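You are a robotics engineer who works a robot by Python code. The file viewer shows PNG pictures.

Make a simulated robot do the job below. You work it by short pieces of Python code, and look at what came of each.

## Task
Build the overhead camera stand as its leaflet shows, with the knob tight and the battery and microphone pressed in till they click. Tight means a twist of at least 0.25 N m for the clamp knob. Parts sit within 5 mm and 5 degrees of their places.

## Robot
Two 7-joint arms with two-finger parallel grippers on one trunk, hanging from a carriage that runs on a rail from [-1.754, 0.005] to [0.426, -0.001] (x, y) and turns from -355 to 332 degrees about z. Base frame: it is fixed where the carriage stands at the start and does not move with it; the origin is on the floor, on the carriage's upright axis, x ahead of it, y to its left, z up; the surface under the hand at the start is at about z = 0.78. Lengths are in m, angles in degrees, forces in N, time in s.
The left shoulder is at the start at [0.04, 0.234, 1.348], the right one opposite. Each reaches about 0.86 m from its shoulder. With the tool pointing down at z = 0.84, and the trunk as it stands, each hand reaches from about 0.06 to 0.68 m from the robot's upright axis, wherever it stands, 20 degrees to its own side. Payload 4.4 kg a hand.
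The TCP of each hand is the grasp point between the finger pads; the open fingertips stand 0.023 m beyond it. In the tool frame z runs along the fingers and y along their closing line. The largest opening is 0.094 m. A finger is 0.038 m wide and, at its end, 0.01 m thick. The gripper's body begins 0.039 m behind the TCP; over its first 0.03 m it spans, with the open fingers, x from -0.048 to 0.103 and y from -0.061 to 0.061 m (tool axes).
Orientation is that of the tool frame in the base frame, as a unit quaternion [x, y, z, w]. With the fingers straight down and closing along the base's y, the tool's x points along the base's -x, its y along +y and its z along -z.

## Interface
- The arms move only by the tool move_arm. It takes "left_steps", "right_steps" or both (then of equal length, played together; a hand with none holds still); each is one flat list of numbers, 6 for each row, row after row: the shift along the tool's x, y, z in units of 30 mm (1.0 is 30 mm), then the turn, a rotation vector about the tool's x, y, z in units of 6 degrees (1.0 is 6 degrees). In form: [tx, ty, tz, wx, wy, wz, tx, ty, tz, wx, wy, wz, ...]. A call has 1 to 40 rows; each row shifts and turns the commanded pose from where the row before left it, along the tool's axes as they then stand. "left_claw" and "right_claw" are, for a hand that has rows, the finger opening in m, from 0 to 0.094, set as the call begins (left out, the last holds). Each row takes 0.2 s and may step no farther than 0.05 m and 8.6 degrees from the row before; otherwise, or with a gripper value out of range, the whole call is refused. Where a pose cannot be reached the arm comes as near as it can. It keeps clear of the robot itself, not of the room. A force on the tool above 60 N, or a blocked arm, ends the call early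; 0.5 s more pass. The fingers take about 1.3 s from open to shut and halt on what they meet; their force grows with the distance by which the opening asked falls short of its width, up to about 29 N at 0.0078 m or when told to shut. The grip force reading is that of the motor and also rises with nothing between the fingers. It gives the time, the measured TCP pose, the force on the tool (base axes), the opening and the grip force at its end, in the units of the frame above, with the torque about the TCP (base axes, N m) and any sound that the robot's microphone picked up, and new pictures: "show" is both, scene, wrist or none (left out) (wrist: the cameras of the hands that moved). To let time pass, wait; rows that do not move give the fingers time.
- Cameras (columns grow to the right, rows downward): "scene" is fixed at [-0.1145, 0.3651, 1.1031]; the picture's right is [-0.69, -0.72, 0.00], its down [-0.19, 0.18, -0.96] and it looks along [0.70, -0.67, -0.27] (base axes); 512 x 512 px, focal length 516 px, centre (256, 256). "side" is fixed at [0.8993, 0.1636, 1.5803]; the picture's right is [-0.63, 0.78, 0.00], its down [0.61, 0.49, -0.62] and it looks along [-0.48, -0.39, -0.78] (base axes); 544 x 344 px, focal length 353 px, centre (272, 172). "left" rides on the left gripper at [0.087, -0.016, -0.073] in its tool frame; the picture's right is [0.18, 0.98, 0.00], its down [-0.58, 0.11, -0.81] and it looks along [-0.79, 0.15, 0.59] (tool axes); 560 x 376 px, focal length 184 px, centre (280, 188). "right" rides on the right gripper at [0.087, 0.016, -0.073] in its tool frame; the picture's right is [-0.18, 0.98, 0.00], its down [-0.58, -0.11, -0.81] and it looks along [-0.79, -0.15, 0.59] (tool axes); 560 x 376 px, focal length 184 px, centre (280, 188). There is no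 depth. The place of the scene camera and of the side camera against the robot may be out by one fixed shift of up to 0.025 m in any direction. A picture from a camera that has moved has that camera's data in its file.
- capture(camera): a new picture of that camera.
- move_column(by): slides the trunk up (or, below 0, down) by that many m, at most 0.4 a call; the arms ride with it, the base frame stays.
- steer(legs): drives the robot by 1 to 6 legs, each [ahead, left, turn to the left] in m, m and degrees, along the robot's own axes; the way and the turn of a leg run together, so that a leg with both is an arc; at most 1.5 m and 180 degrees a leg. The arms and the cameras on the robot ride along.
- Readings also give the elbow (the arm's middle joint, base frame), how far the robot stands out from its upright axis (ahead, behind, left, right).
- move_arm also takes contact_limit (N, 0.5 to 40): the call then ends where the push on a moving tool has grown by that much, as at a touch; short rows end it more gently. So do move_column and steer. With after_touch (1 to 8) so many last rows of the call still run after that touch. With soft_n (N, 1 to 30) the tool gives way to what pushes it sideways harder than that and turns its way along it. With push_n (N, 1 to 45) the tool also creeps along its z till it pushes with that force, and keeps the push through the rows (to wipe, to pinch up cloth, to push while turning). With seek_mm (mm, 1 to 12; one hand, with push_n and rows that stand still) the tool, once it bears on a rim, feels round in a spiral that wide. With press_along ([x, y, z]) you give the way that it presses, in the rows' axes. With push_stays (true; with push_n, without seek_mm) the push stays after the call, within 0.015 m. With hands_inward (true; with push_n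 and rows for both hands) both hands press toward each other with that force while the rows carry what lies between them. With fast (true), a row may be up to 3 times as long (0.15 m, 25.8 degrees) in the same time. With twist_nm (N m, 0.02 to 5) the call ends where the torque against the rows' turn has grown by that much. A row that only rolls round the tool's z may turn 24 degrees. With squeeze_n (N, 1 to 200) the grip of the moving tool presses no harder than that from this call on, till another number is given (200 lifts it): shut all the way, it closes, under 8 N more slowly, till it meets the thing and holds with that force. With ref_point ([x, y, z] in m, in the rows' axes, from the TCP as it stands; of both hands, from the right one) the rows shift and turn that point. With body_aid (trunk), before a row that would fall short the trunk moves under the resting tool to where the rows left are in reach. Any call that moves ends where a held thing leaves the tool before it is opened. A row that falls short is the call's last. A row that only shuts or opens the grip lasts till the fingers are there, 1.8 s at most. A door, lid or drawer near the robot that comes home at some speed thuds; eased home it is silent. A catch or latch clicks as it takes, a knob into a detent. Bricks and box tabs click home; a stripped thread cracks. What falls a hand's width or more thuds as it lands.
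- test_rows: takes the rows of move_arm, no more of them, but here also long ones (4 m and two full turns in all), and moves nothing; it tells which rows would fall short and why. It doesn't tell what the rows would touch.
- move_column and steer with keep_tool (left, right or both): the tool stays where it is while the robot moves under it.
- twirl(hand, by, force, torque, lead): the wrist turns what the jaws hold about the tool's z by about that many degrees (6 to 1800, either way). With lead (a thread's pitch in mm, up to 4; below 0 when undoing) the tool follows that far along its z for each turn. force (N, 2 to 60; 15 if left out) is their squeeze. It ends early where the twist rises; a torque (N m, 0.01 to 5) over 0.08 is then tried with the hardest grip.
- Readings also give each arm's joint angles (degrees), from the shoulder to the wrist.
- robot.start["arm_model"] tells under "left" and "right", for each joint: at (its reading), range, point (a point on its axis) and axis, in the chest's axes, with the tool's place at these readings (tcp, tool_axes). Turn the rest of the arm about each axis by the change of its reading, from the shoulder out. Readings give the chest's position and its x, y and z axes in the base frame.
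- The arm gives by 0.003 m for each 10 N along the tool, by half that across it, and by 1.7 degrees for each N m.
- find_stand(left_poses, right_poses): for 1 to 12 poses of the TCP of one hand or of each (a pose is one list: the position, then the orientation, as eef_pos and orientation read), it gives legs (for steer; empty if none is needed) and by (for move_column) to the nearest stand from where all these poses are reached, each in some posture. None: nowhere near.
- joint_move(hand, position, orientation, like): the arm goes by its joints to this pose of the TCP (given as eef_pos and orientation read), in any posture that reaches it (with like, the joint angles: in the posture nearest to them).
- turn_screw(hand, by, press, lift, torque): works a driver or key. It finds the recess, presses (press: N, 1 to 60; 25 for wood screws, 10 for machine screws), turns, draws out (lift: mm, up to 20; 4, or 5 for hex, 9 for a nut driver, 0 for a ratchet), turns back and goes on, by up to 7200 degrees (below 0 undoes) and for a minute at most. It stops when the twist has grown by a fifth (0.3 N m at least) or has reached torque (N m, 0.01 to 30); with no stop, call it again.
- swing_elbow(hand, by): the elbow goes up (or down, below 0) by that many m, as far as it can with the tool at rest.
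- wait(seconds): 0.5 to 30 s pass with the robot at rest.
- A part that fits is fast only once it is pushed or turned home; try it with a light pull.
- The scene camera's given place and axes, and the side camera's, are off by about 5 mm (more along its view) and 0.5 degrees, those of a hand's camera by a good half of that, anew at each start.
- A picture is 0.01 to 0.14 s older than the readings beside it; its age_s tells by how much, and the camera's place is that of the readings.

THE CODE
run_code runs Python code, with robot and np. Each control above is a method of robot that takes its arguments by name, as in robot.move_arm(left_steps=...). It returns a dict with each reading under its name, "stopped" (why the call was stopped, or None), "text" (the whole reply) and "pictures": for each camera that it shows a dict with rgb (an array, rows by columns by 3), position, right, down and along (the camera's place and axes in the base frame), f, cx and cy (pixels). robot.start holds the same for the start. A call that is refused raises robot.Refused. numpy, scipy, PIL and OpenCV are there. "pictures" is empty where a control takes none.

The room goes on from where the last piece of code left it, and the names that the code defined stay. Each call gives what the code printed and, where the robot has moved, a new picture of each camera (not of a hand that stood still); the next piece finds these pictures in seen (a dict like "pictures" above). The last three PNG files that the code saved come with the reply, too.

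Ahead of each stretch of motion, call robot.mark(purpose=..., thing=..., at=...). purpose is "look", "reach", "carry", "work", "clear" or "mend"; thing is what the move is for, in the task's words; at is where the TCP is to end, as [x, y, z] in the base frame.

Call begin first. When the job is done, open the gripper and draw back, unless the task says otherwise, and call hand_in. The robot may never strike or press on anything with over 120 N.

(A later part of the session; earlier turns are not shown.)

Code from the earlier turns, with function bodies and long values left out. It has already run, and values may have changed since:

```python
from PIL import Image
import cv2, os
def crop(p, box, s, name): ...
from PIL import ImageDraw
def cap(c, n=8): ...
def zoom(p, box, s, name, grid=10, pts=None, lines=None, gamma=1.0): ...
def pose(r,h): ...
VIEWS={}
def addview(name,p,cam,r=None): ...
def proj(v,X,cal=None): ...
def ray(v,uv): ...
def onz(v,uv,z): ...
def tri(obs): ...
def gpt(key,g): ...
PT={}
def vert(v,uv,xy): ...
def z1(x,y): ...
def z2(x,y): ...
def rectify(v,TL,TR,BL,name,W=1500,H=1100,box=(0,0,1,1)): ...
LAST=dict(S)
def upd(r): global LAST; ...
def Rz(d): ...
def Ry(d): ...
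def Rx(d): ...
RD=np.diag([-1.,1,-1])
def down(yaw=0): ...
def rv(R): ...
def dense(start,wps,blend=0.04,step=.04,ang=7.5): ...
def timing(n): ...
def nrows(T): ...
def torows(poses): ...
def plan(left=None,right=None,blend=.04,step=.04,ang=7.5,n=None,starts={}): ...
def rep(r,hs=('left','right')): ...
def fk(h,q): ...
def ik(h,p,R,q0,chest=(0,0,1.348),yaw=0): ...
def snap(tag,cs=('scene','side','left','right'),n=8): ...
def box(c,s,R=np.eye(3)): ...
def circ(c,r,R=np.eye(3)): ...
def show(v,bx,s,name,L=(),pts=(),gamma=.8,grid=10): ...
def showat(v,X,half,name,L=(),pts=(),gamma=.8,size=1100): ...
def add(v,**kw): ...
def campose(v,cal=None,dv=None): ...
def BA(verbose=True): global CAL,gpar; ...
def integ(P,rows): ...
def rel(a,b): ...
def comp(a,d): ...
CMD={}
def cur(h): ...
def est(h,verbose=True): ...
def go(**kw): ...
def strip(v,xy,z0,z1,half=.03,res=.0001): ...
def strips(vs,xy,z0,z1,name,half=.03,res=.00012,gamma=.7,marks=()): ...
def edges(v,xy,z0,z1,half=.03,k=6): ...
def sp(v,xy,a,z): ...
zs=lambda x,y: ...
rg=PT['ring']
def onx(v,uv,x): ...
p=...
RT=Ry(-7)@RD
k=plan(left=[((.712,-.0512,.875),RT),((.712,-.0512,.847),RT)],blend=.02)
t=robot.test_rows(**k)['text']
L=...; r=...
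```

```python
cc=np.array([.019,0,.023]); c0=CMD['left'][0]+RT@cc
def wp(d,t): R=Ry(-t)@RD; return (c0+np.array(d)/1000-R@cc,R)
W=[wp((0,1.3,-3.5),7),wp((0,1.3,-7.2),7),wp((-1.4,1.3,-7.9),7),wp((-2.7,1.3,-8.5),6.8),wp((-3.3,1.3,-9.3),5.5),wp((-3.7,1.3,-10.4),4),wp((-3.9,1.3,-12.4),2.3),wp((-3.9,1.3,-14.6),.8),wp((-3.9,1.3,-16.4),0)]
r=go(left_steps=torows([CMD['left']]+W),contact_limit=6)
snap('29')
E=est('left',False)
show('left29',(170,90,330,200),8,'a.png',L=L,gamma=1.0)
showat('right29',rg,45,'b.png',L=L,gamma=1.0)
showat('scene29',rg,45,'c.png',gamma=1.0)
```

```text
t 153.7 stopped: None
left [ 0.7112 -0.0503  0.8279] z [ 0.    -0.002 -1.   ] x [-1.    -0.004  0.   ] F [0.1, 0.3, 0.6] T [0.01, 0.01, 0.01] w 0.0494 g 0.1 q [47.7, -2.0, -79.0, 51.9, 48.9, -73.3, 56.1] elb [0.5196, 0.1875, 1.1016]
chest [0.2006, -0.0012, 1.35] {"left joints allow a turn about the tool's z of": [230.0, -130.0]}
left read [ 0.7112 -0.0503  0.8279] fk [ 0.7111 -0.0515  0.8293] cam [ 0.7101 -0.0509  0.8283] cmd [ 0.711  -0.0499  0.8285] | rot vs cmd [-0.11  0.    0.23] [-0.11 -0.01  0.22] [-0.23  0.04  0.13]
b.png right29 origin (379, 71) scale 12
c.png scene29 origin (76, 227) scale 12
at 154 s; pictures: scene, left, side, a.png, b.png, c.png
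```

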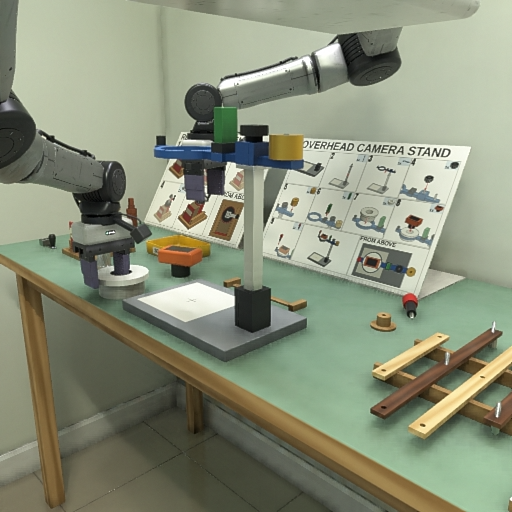

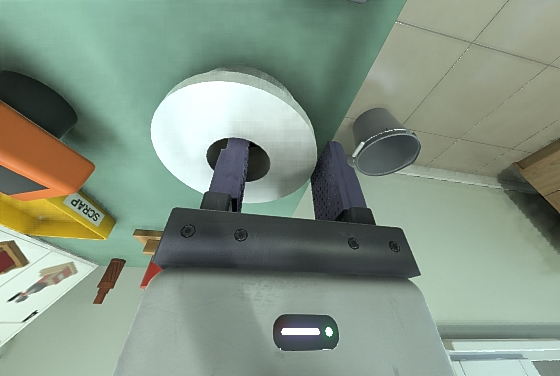

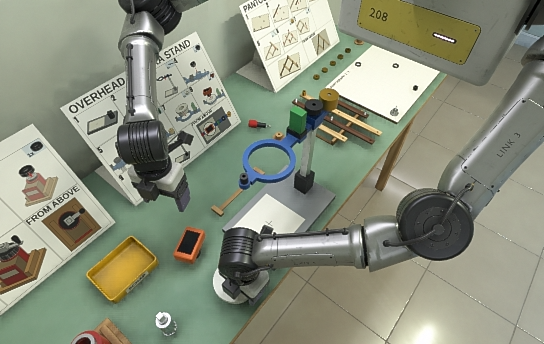

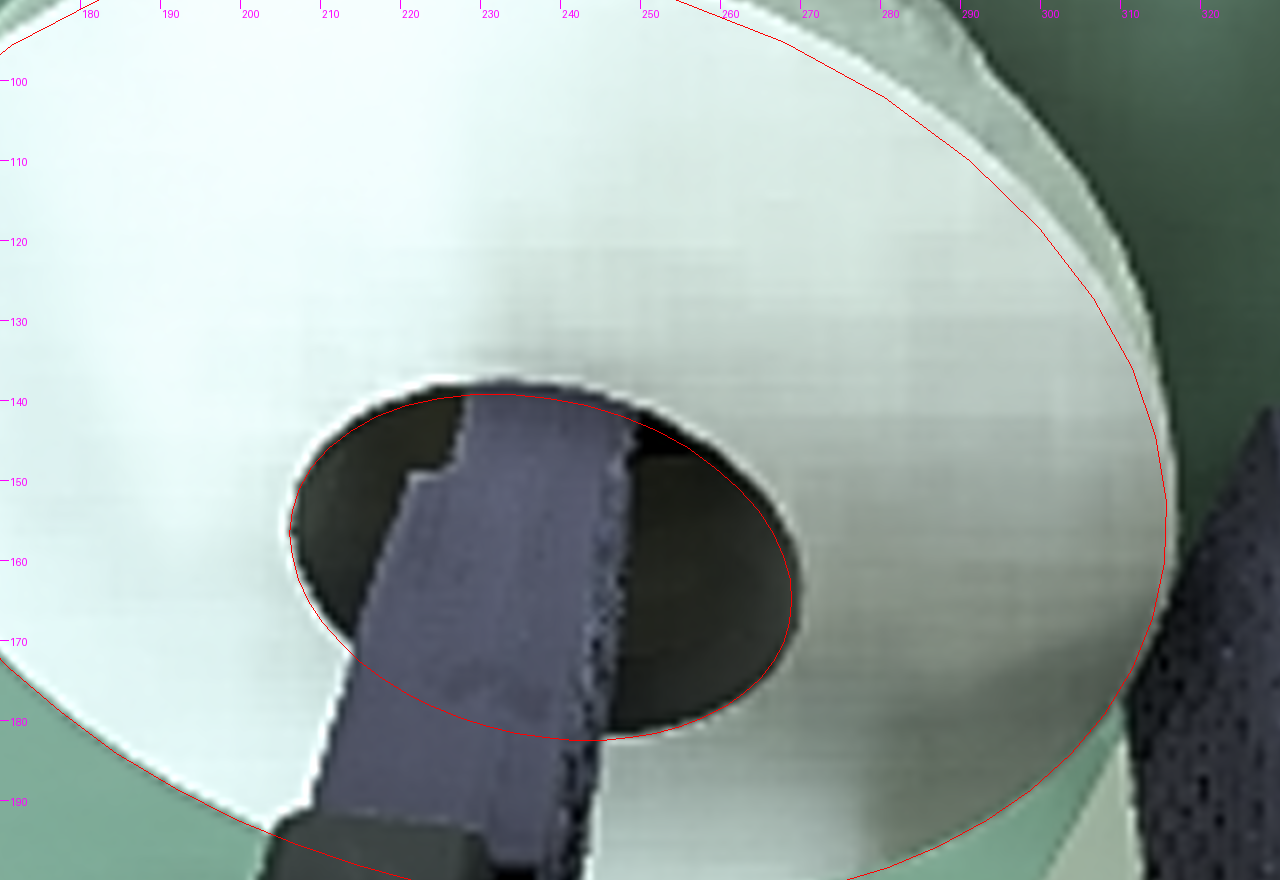

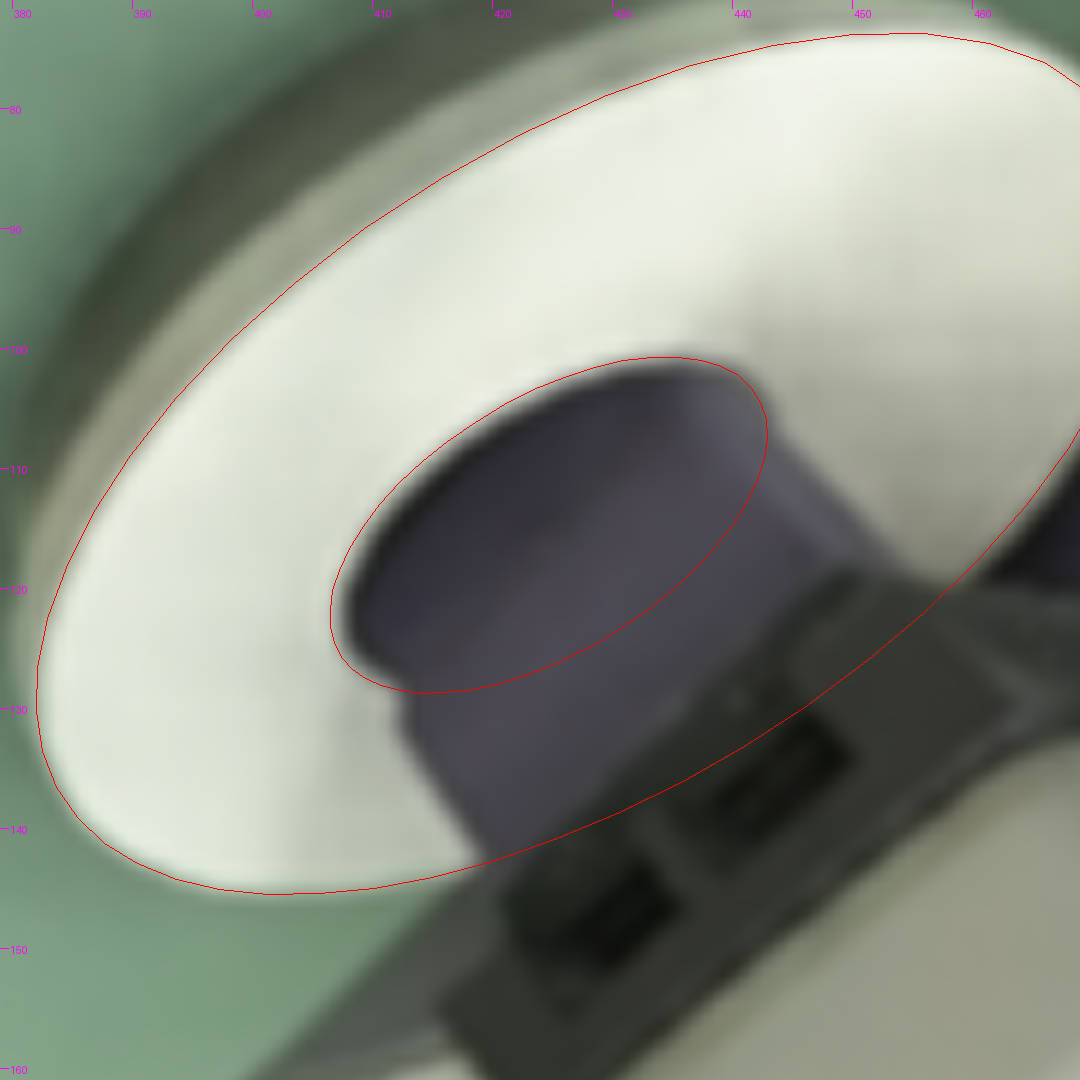

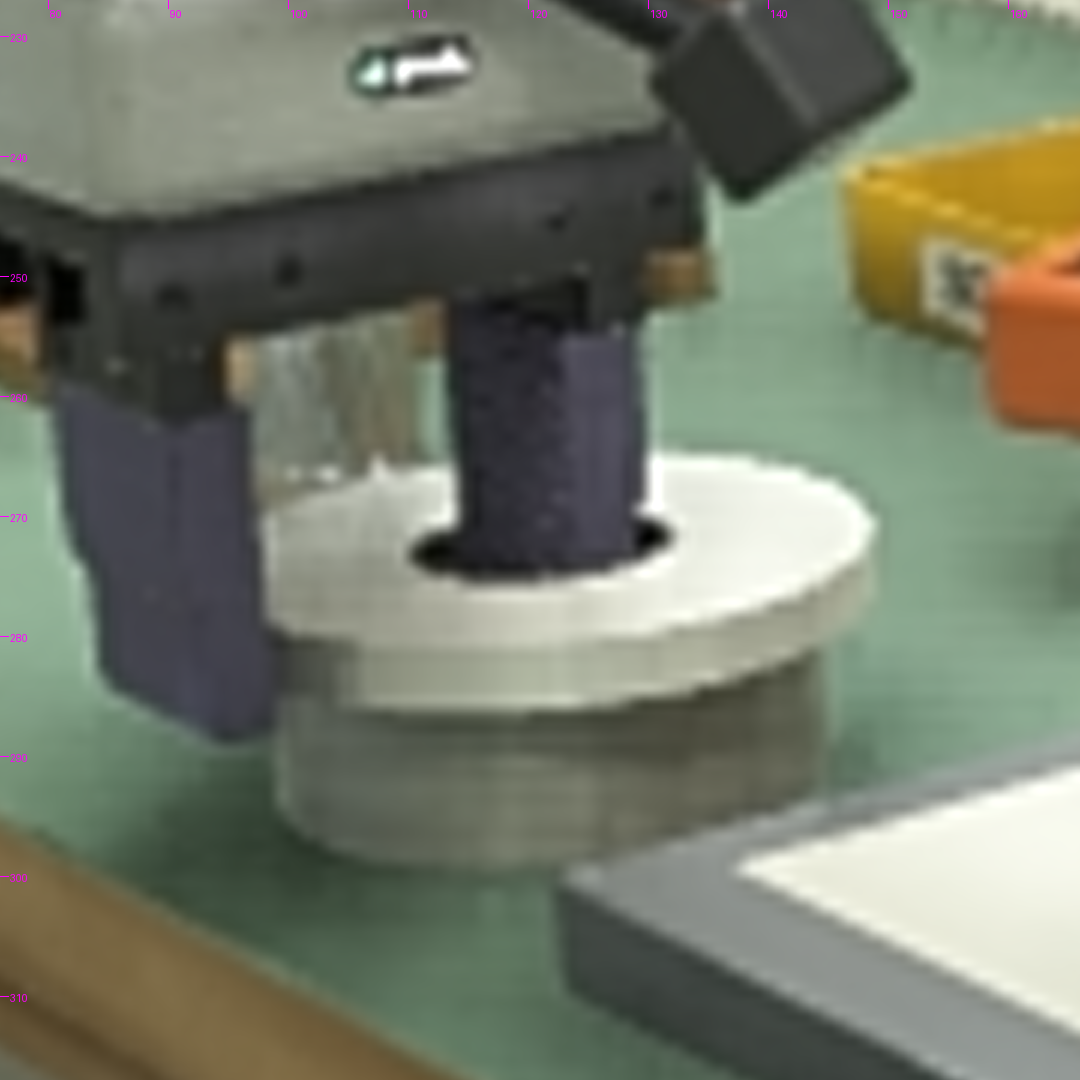

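```python
r=go(left_steps=[0]*6,left_claw=0.0,squeeze_n=20)
snap('30')
def topview(v,c,half,res=.00012,gamma=.8,circles=(),R=np.eye(3)):
    V=VIEWS[v]; a,b=np.meshgrid(np.arange(-half,half,res),np.arange(half,-half,-res))
    X=np.array(c)+a[...,None]*R[:,0]+b[...,None]*R[:,1]; uv=proj(V,X).astype(np.float32)-.5
    im=cv2.remap(V['f32'].astype(np.float32),uv[...,0],uv[...,1],cv2.INTER_CUBIC); im=Image.fromarray((255*(np.clip(im,0,255)/255)**gamma).astype(np.uint8)); d=ImageDraw.Draw(im); m=half/res
    d.line([(m-8,m),(m+8,m)],fill=(255,0,0)); d.line([(m,m-8),(m,m+8)],fill=(255,0,0))
    for r_ in circles: d.ellipse([m-r_/res,m-r_/res,m+r_/res,m+r_/res],outline=(255,0,0))
    d.text((4,4),v+' x right, y up, %.2f mm/px'%(res*1000),fill=(255,0,255)); return np.array(im)
def hs(ims,name): Image.fromarray(np.hstack(ims)).save(name)
RC=np.array([.5445,-.119,1.051])
hs([topview('side30',RC,.09,res=.00015,circles=(.043,.053))],'a.png')
strips(['scene30'],RC,1.02,1.08,'b.png',half=.08,marks=(.043,.053))
E=est('left',False)
hs([topview('left30',(E[0][0],E[0][1]-.029,.817),.06,circles=(.0205,.0505))],'c.png')
```

```text
t 158.8 stopped: None
left [ 0.7109 -0.0487  0.8281] z [ 0.    -0.002 -1.   ] x [-1.    -0.004  0.   ] F [0.6, 0.7, -1.5] T [0.0, 0.02, -0.02] w 0.0409 g 17.4 q [47.7, -1.9, -79.0, 52.0, 48.9, -73.4, 56.1] elb [0.5196, 0.1875, 1.1016]
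chest [0.2006, -0.0011, 1.35] {'left_mean force': [-0.08, 0.03, 0.14], 'right_mean force': [0.03, 0.01, -0.01], "left joints allow a turn about the tool's z of": [230.0, -130.0]}
left read [ 0.7109 -0.0487  0.8281] fk [ 0.7111 -0.0504  0.8293] cam [ 0.7092 -0.0497  0.8286] cmd [ 0.711  -0.0499  0.8285] | rot vs cmd [-0.11  0.    0.23] [-0.02  0.02  0.22] [-0.23  0.1   0.2 ]
scene30 right = [-0.597 -0.802]
at 160 s; pictures: scene, left, side, a.png, b.png, c.png
```

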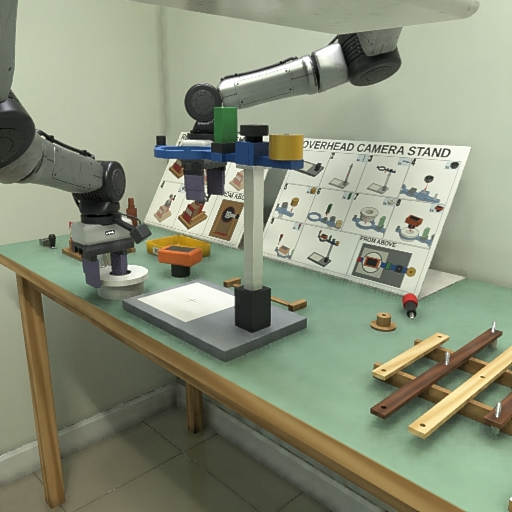

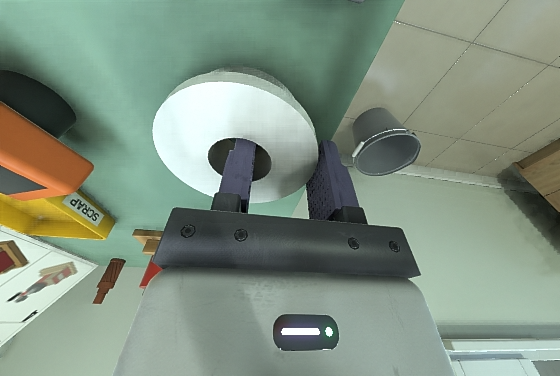

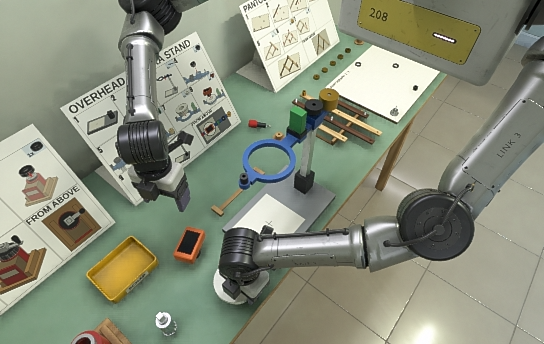

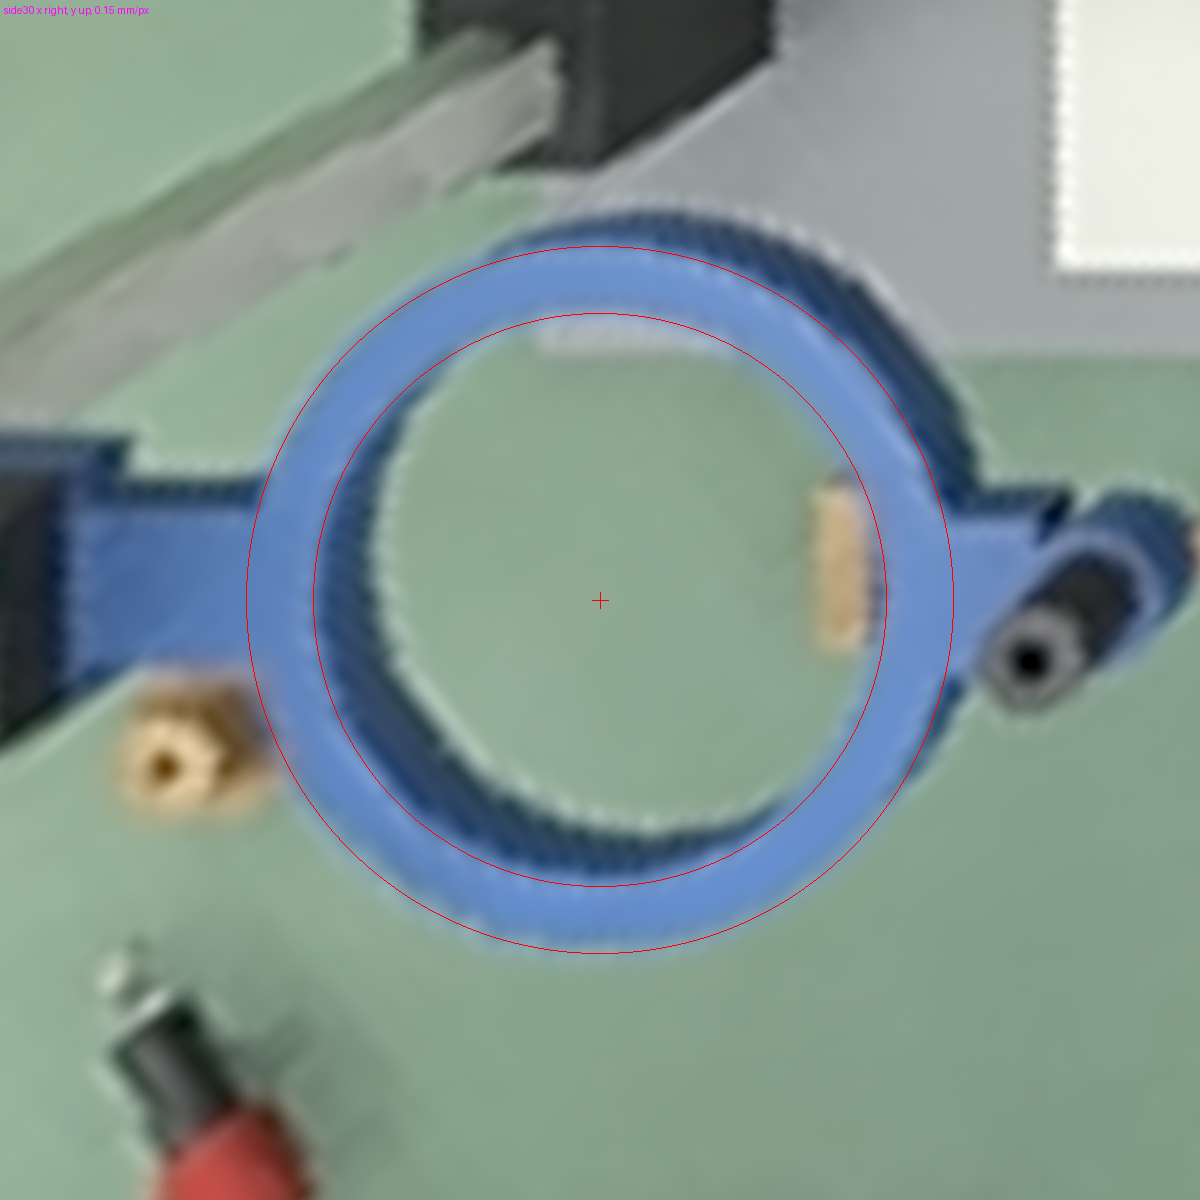

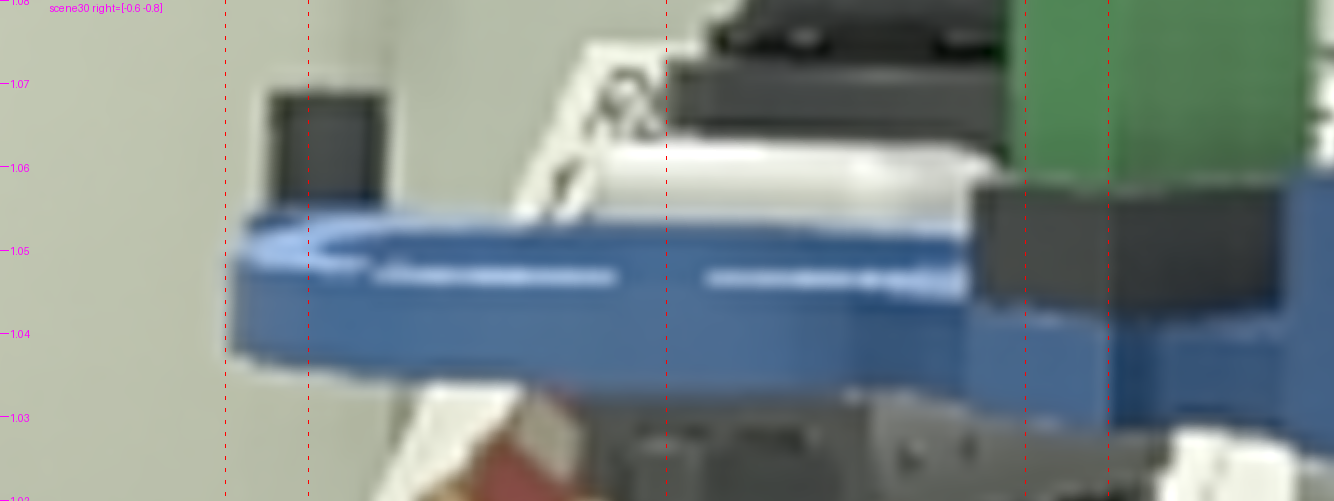

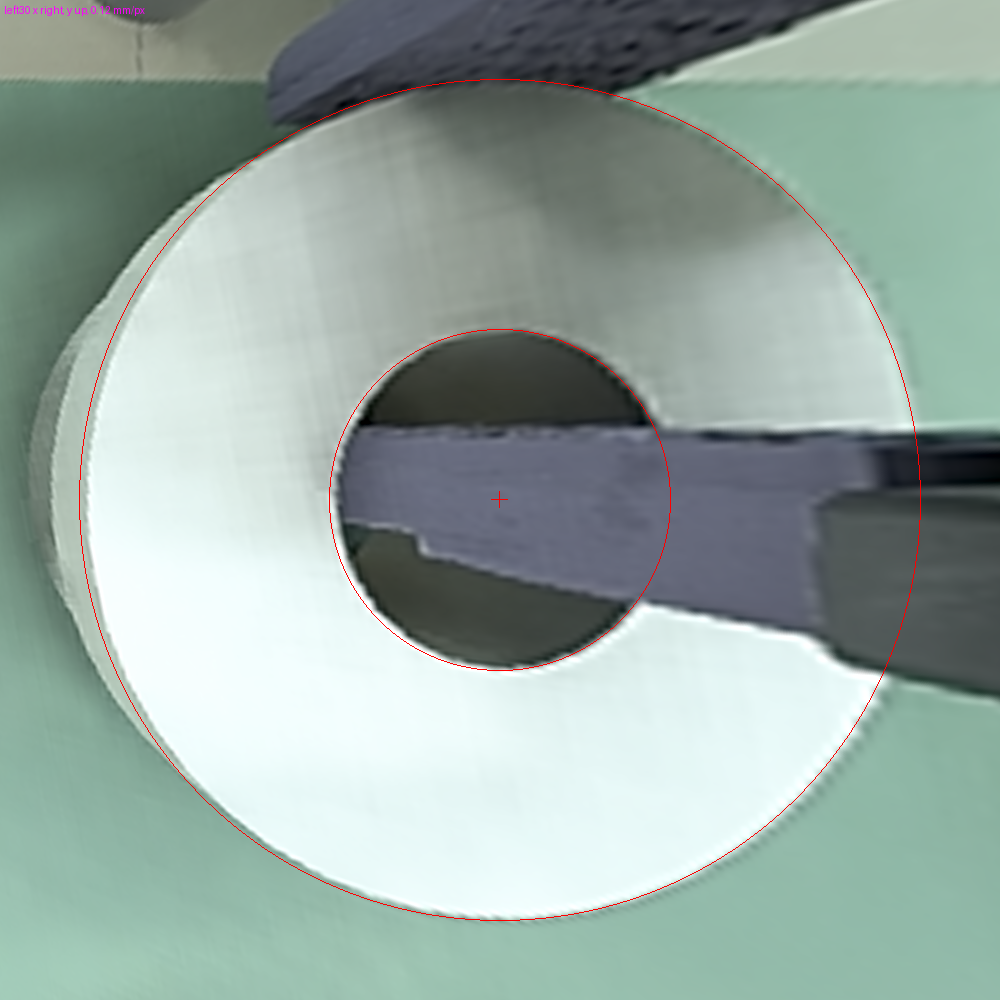

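```python
RC=np.array([.5443,-.1185,1.050]); c=CMD['left'][0]
robot.mark(purpose='carry',thing='ring light',at=[RC[0],RC[1]+.029,1.073])
r=go(**plan(left=[((c[0],c[1]+.002,.865),RD)],step=.02))
snap('31',('left',))
def whitemask(v): 
    a=VIEWS[v]['f32'][60:205,145:235]; return (a.min(-1)>215)
m0,m1=whitemask('left30'),whitemask('left31'); iou=(m0&m1).sum()/(m0|m1).sum(); print('iou',iou)
if iou>.9 and not r['stopped']:
    k=plan(left=[((.712,-.02,.98),RD),((.70,-.025,1.147),RD),((RC[0],RC[1]+.029,1.14),RD),((RC[0],RC[1]+.029,1.106),RD)],blend=.03,step=.033)
    t=robot.test_rows(**k)['text']; print(t)
    if 'every row is in reach' in t:
        r=go(**k)
        snap('32',('scene','side','left'))
        strips(['scene32'],RC,1.02,1.12,'a.png',half=.07,marks=(.0415,.05),gamma=1)
        strips(['side32'],RC,0.99,1.14,'b.png',half=.07,marks=(.0415,.05),gamma=1)
        hs([topview('left32',(RC[0],RC[1],1.0515),.07,circles=(.042,.053))],'c.png')
```

```text
t 161.1 stopped: None
left [ 0.7114 -0.0489  0.8657] z [ 0.  0. -1.] x [-1.    -0.004 -0.   ] F [0.0, 0.3, -1.1] T [0.02, -0.02, 0.01] w 0.0409 g 17.1 q [49.2, 1.2, -77.7, 60.9, 49.2, -79.1, 59.4] elb [0.5295, 0.2116, 1.1101]
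chest [0.2005, -0.0011, 1.35] {"left joints allow a turn about the tool's z of": [240.0, -130.0]}
left read [ 0.7114 -0.0489  0.8657] fk [ 0.7101 -0.0491  0.8673] cam [ 0.7086 -0.049   0.8652] cmd [ 0.711  -0.0479  0.865 ] | rot vs cmd [-0.    0.    0.23] [-0.07  0.05  0.24] [-0.2  -0.01  0.19]
iou 0.975354858836375
every row is in reach
t 165.1 stopped: None
left [ 0.5442 -0.0905  1.1052] z [ 0.  0. -1.] x [-1.    -0.004 -0.   ] F [0.3, 0.1, -1.5] T [0.05, -0.02, 0.05] w 0.0409 g 17.4 q [72.6, 4.4, -87.9, 110.7, 74.0, -96.7, 105.2] elb [0.5977, 0.2289, 1.2364]
chest [0.2003, -0.001, 1.3484] {"left joints allow a turn about the tool's z of": [280.0, -70.0]}
left read [ 0.5442 -0.0905  1.1052] fk [ 0.5433 -0.0904  1.1054] cam [ 0.5426 -0.0902  1.1054] cmd [ 0.5443 -0.0895  1.106 ] | rot vs cmd [-0.    0.    0.23] [0.01 0.05 0.17] [-0.11  0.1   0.14]
scene32 right = [-0.597 -0.802]
side32 right = [-0.632  0.775]
at 166 s; pictures: scene, left, side, a.png, b.png, c.png
```

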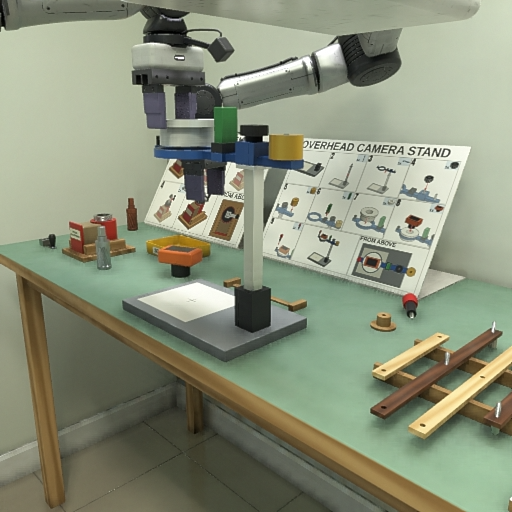

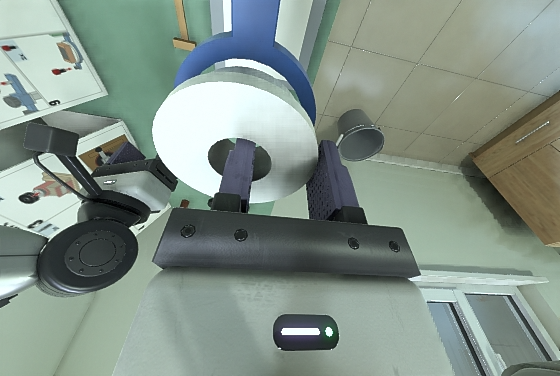

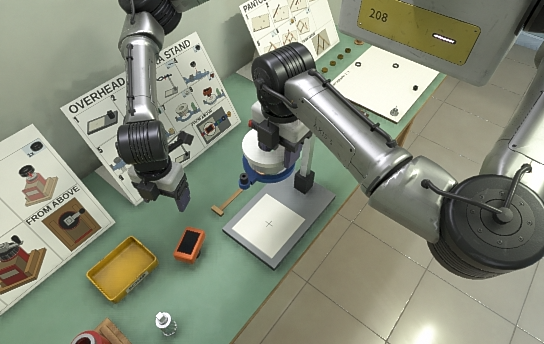

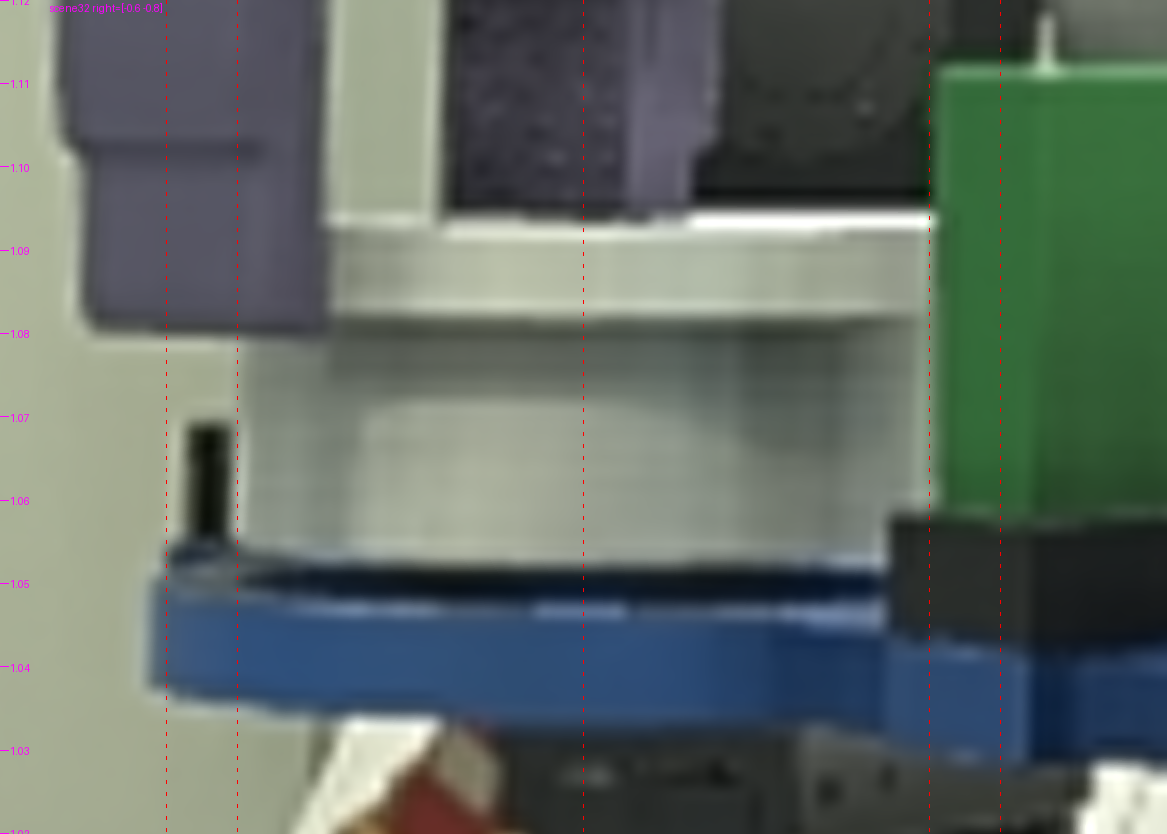

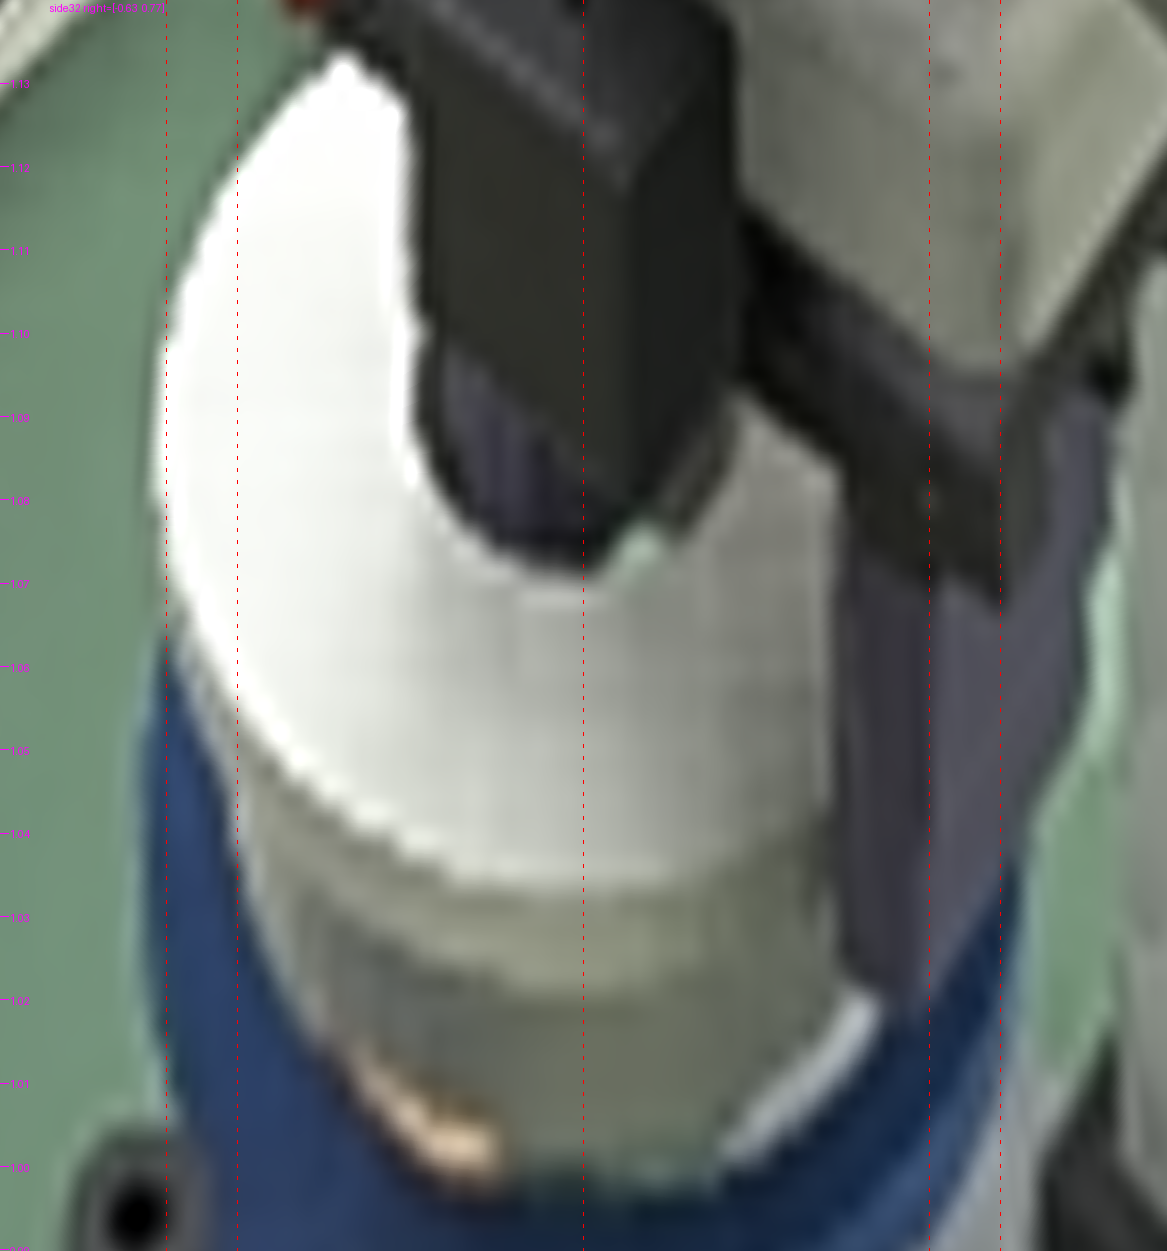

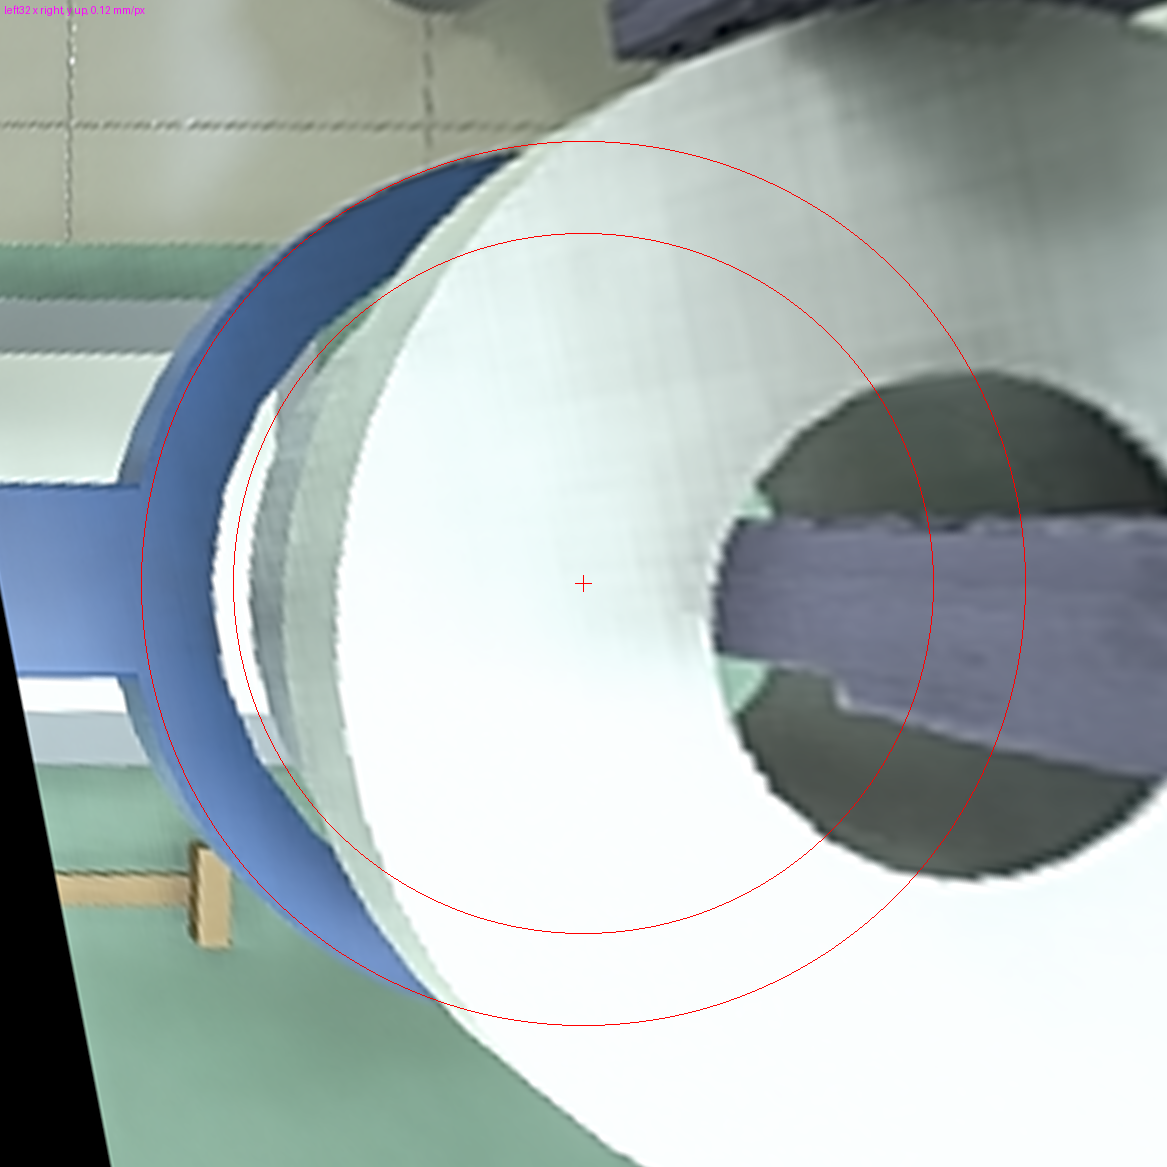

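```python
p,R=CMD['left']; p1=p+[-.0012,.0006,-.001]
r=go(**plan(left=[(p1,R),(p1+[0,0,-.034],R)],step=.004,blend=.0008),contact_limit=3.5)
snap('33',('scene','side','left'))
strips(['scene33'],RC,1.0,1.12,'a.png',half=.07,marks=(.0415,.05),gamma=1)
hs([topview('left33',(RC[0],RC[1],1.0515),.07,circles=(.042,.053))],'c.png')
```

```text
t 170.5 stopped: stopped in row 11 (left hand): the force on the tool changed by as much as was asked; the commanded pose now lies on the row's line, as far along as the tool got
left [ 0.544  -0.0902  1.0729] z [ 0.002  0.    -1.   ] x [-1.    -0.004 -0.002] F [1.4, -0.2, 2.1] T [0.11, -0.03, 0.03] w 0.0409 g 16.8 q [70.0, 4.7, -90.5, 109.4, 70.4, -94.6, 104.2] elb [0.593, 0.2337, 1.2181]
chest [0.2005, -0.0009, 1.3484] {"left joints allow a turn about the tool's z of": [280.0, -80.0], 'stopped in row 11 (left hand)': "the force on the tool changed by as much as was asked; the commanded pose now lies on the row's line, as far along as the tool got"}
left read [ 0.544  -0.0902  1.0729] fk [ 0.543  -0.09    1.0739] cam [ 0.5431 -0.0896  1.0735] cmd [ 0.5431 -0.0889  1.071 ] | rot vs cmd [-0.   -0.11  0.23] [ 0.04 -0.08  0.21] [-0.03 -0.23  0.18]
scene33 right = [-0.597 -0.802]
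at 171 s; pictures: scene, left, side, a.png, c.png
```

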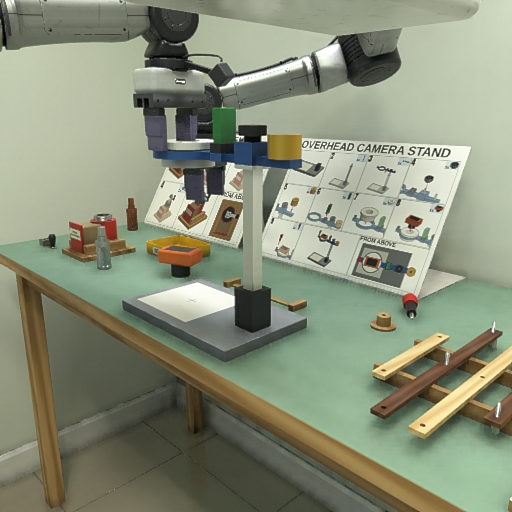

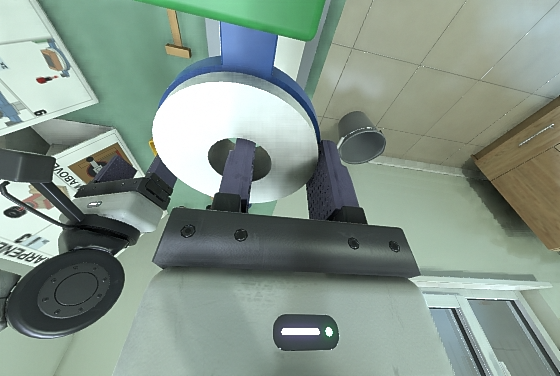

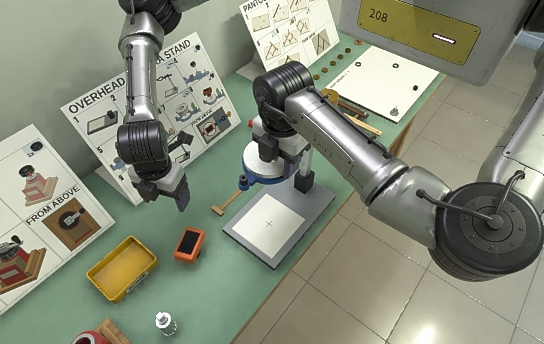

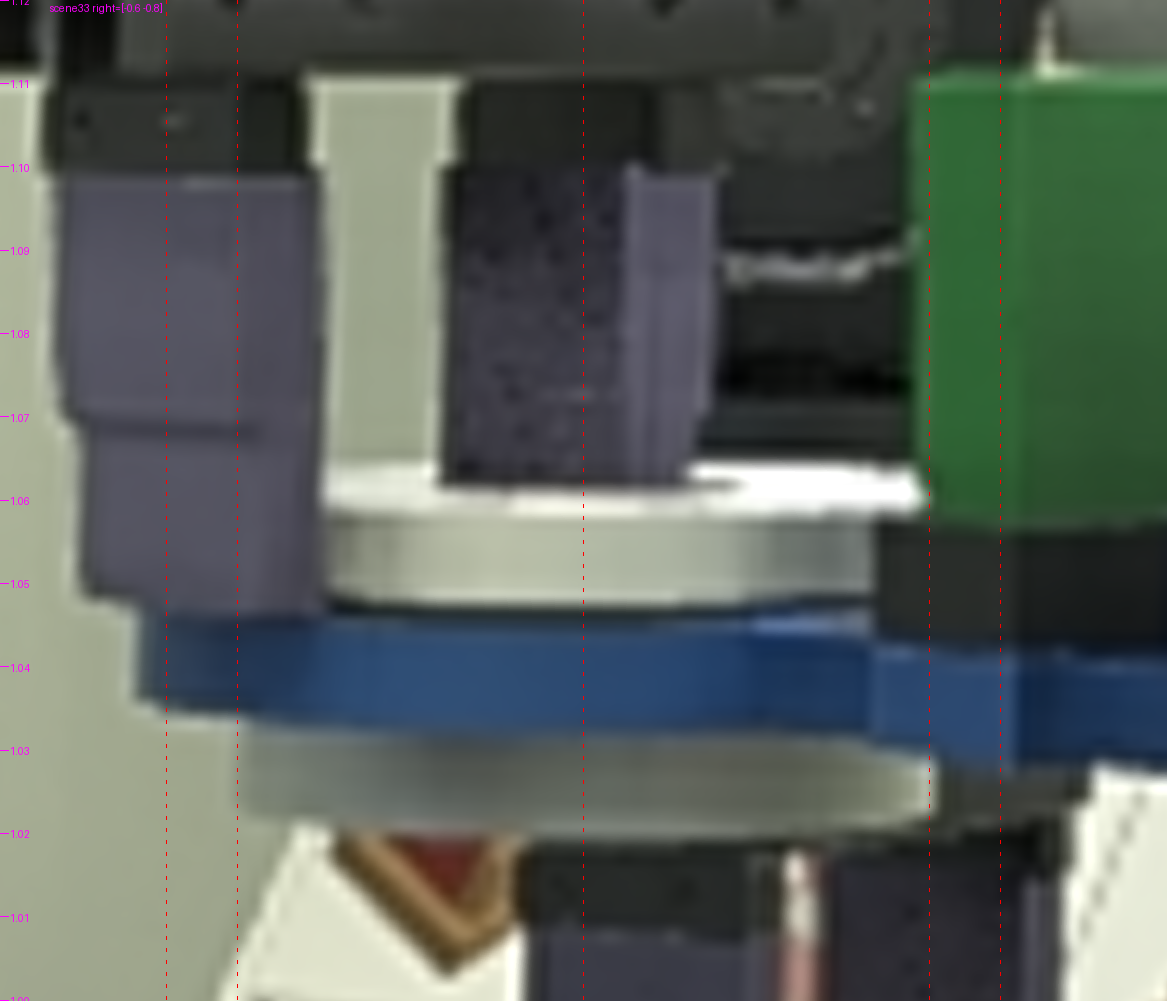

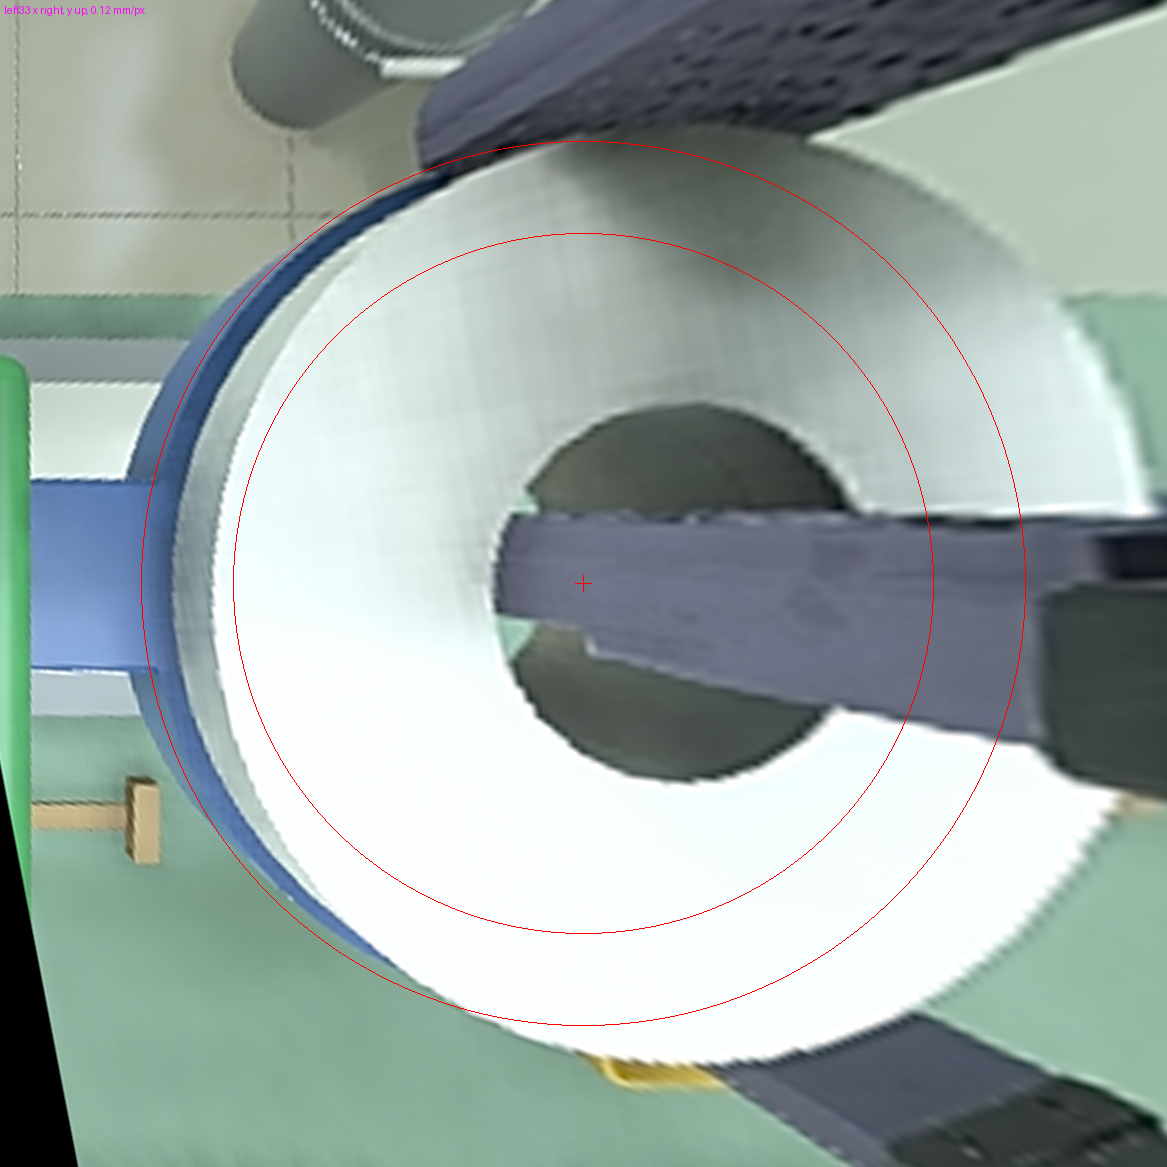

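```python
p,R=CMD['left']
robot.mark(purpose='clear',thing='ring light',at=[.546,-.09,1.10])
r=go(left_steps=[0]*6,left_claw=0.048,squeeze_n=200)
r=go(**plan(left=[(p+[.0025,0,.002],R),(p+[.003,0,.027],R)],step=.005,blend=.001),contact_limit=6)
snap('34',('scene','side','left'))
strips(['scene34'],RC,1.0,1.12,'a.png',half=.07,marks=(.0415,.05),gamma=1)
hs([topview(v,(.548,-.118,z),.06,res=.00016,circles=(.02,.05)) for v,z in(('left34',1.058),('side34',1.057))],'c.png')
```

```text
t 171.6 stopped: None
left [ 0.5429 -0.0905  1.074 ] z [ 0.002  0.    -1.   ] x [-1.    -0.004 -0.002] F [-0.3, -0.4, -0.2] T [0.0, -0.01, 0.03] w 0.0478 g 0.1 q [70.0, 4.6, -90.5, 109.3, 70.4, -94.6, 104.3] elb [0.5911, 0.2326, 1.2206]
chest [0.2003, -0.001, 1.3484] {'left_mean force': [1.18, -0.1, 0.87], 'right_mean force': [0.53, 0.09, -0.08], "left joints allow a turn about the tool's z of": [280.0, -80.0]}
left read [ 0.5429 -0.0905  1.074 ] fk [ 0.5427 -0.0908  1.0738] cam [ 0.542  -0.0906  1.0716] cmd [ 0.5434 -0.09    1.0734] | rot vs cmd [-0.01  0.03  0.02] [0.04 0.08 0.1 ] [-0.01  0.03 -0.08]
t 173.6 stopped: None
left [ 0.5457 -0.0901  1.0992] z [ 0.002  0.    -1.   ] x [-1.    -0.004 -0.002] F [0.4, -0.8, 0.7] T [0.01, 0.02, -0.02] w 0.0478 g 0.1 q [71.9, 4.5, -88.1, 110.3, 73.1, -96.7, 104.7] elb [0.5985, 0.2321, 1.2351]
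chest [0.2003, -0.001, 1.3484] {"left joints allow a turn about the tool's z of": [280.0, -70.0]}
left read [ 0.5457 -0.0901  1.0992] fk [ 0.545  -0.09    1.0997] cam [ 0.5441 -0.0901  1.0989] cmd [ 0.5464 -0.09    1.1004] | rot vs cmd [-0.01  0.03  0.02] [ 0.11  0.06 -0.01] [-0.12  0.05 -0.05]
scene34 right = [-0.597 -0.802]
at 174 s; pictures: scene, left, side, a.png, c.png
```

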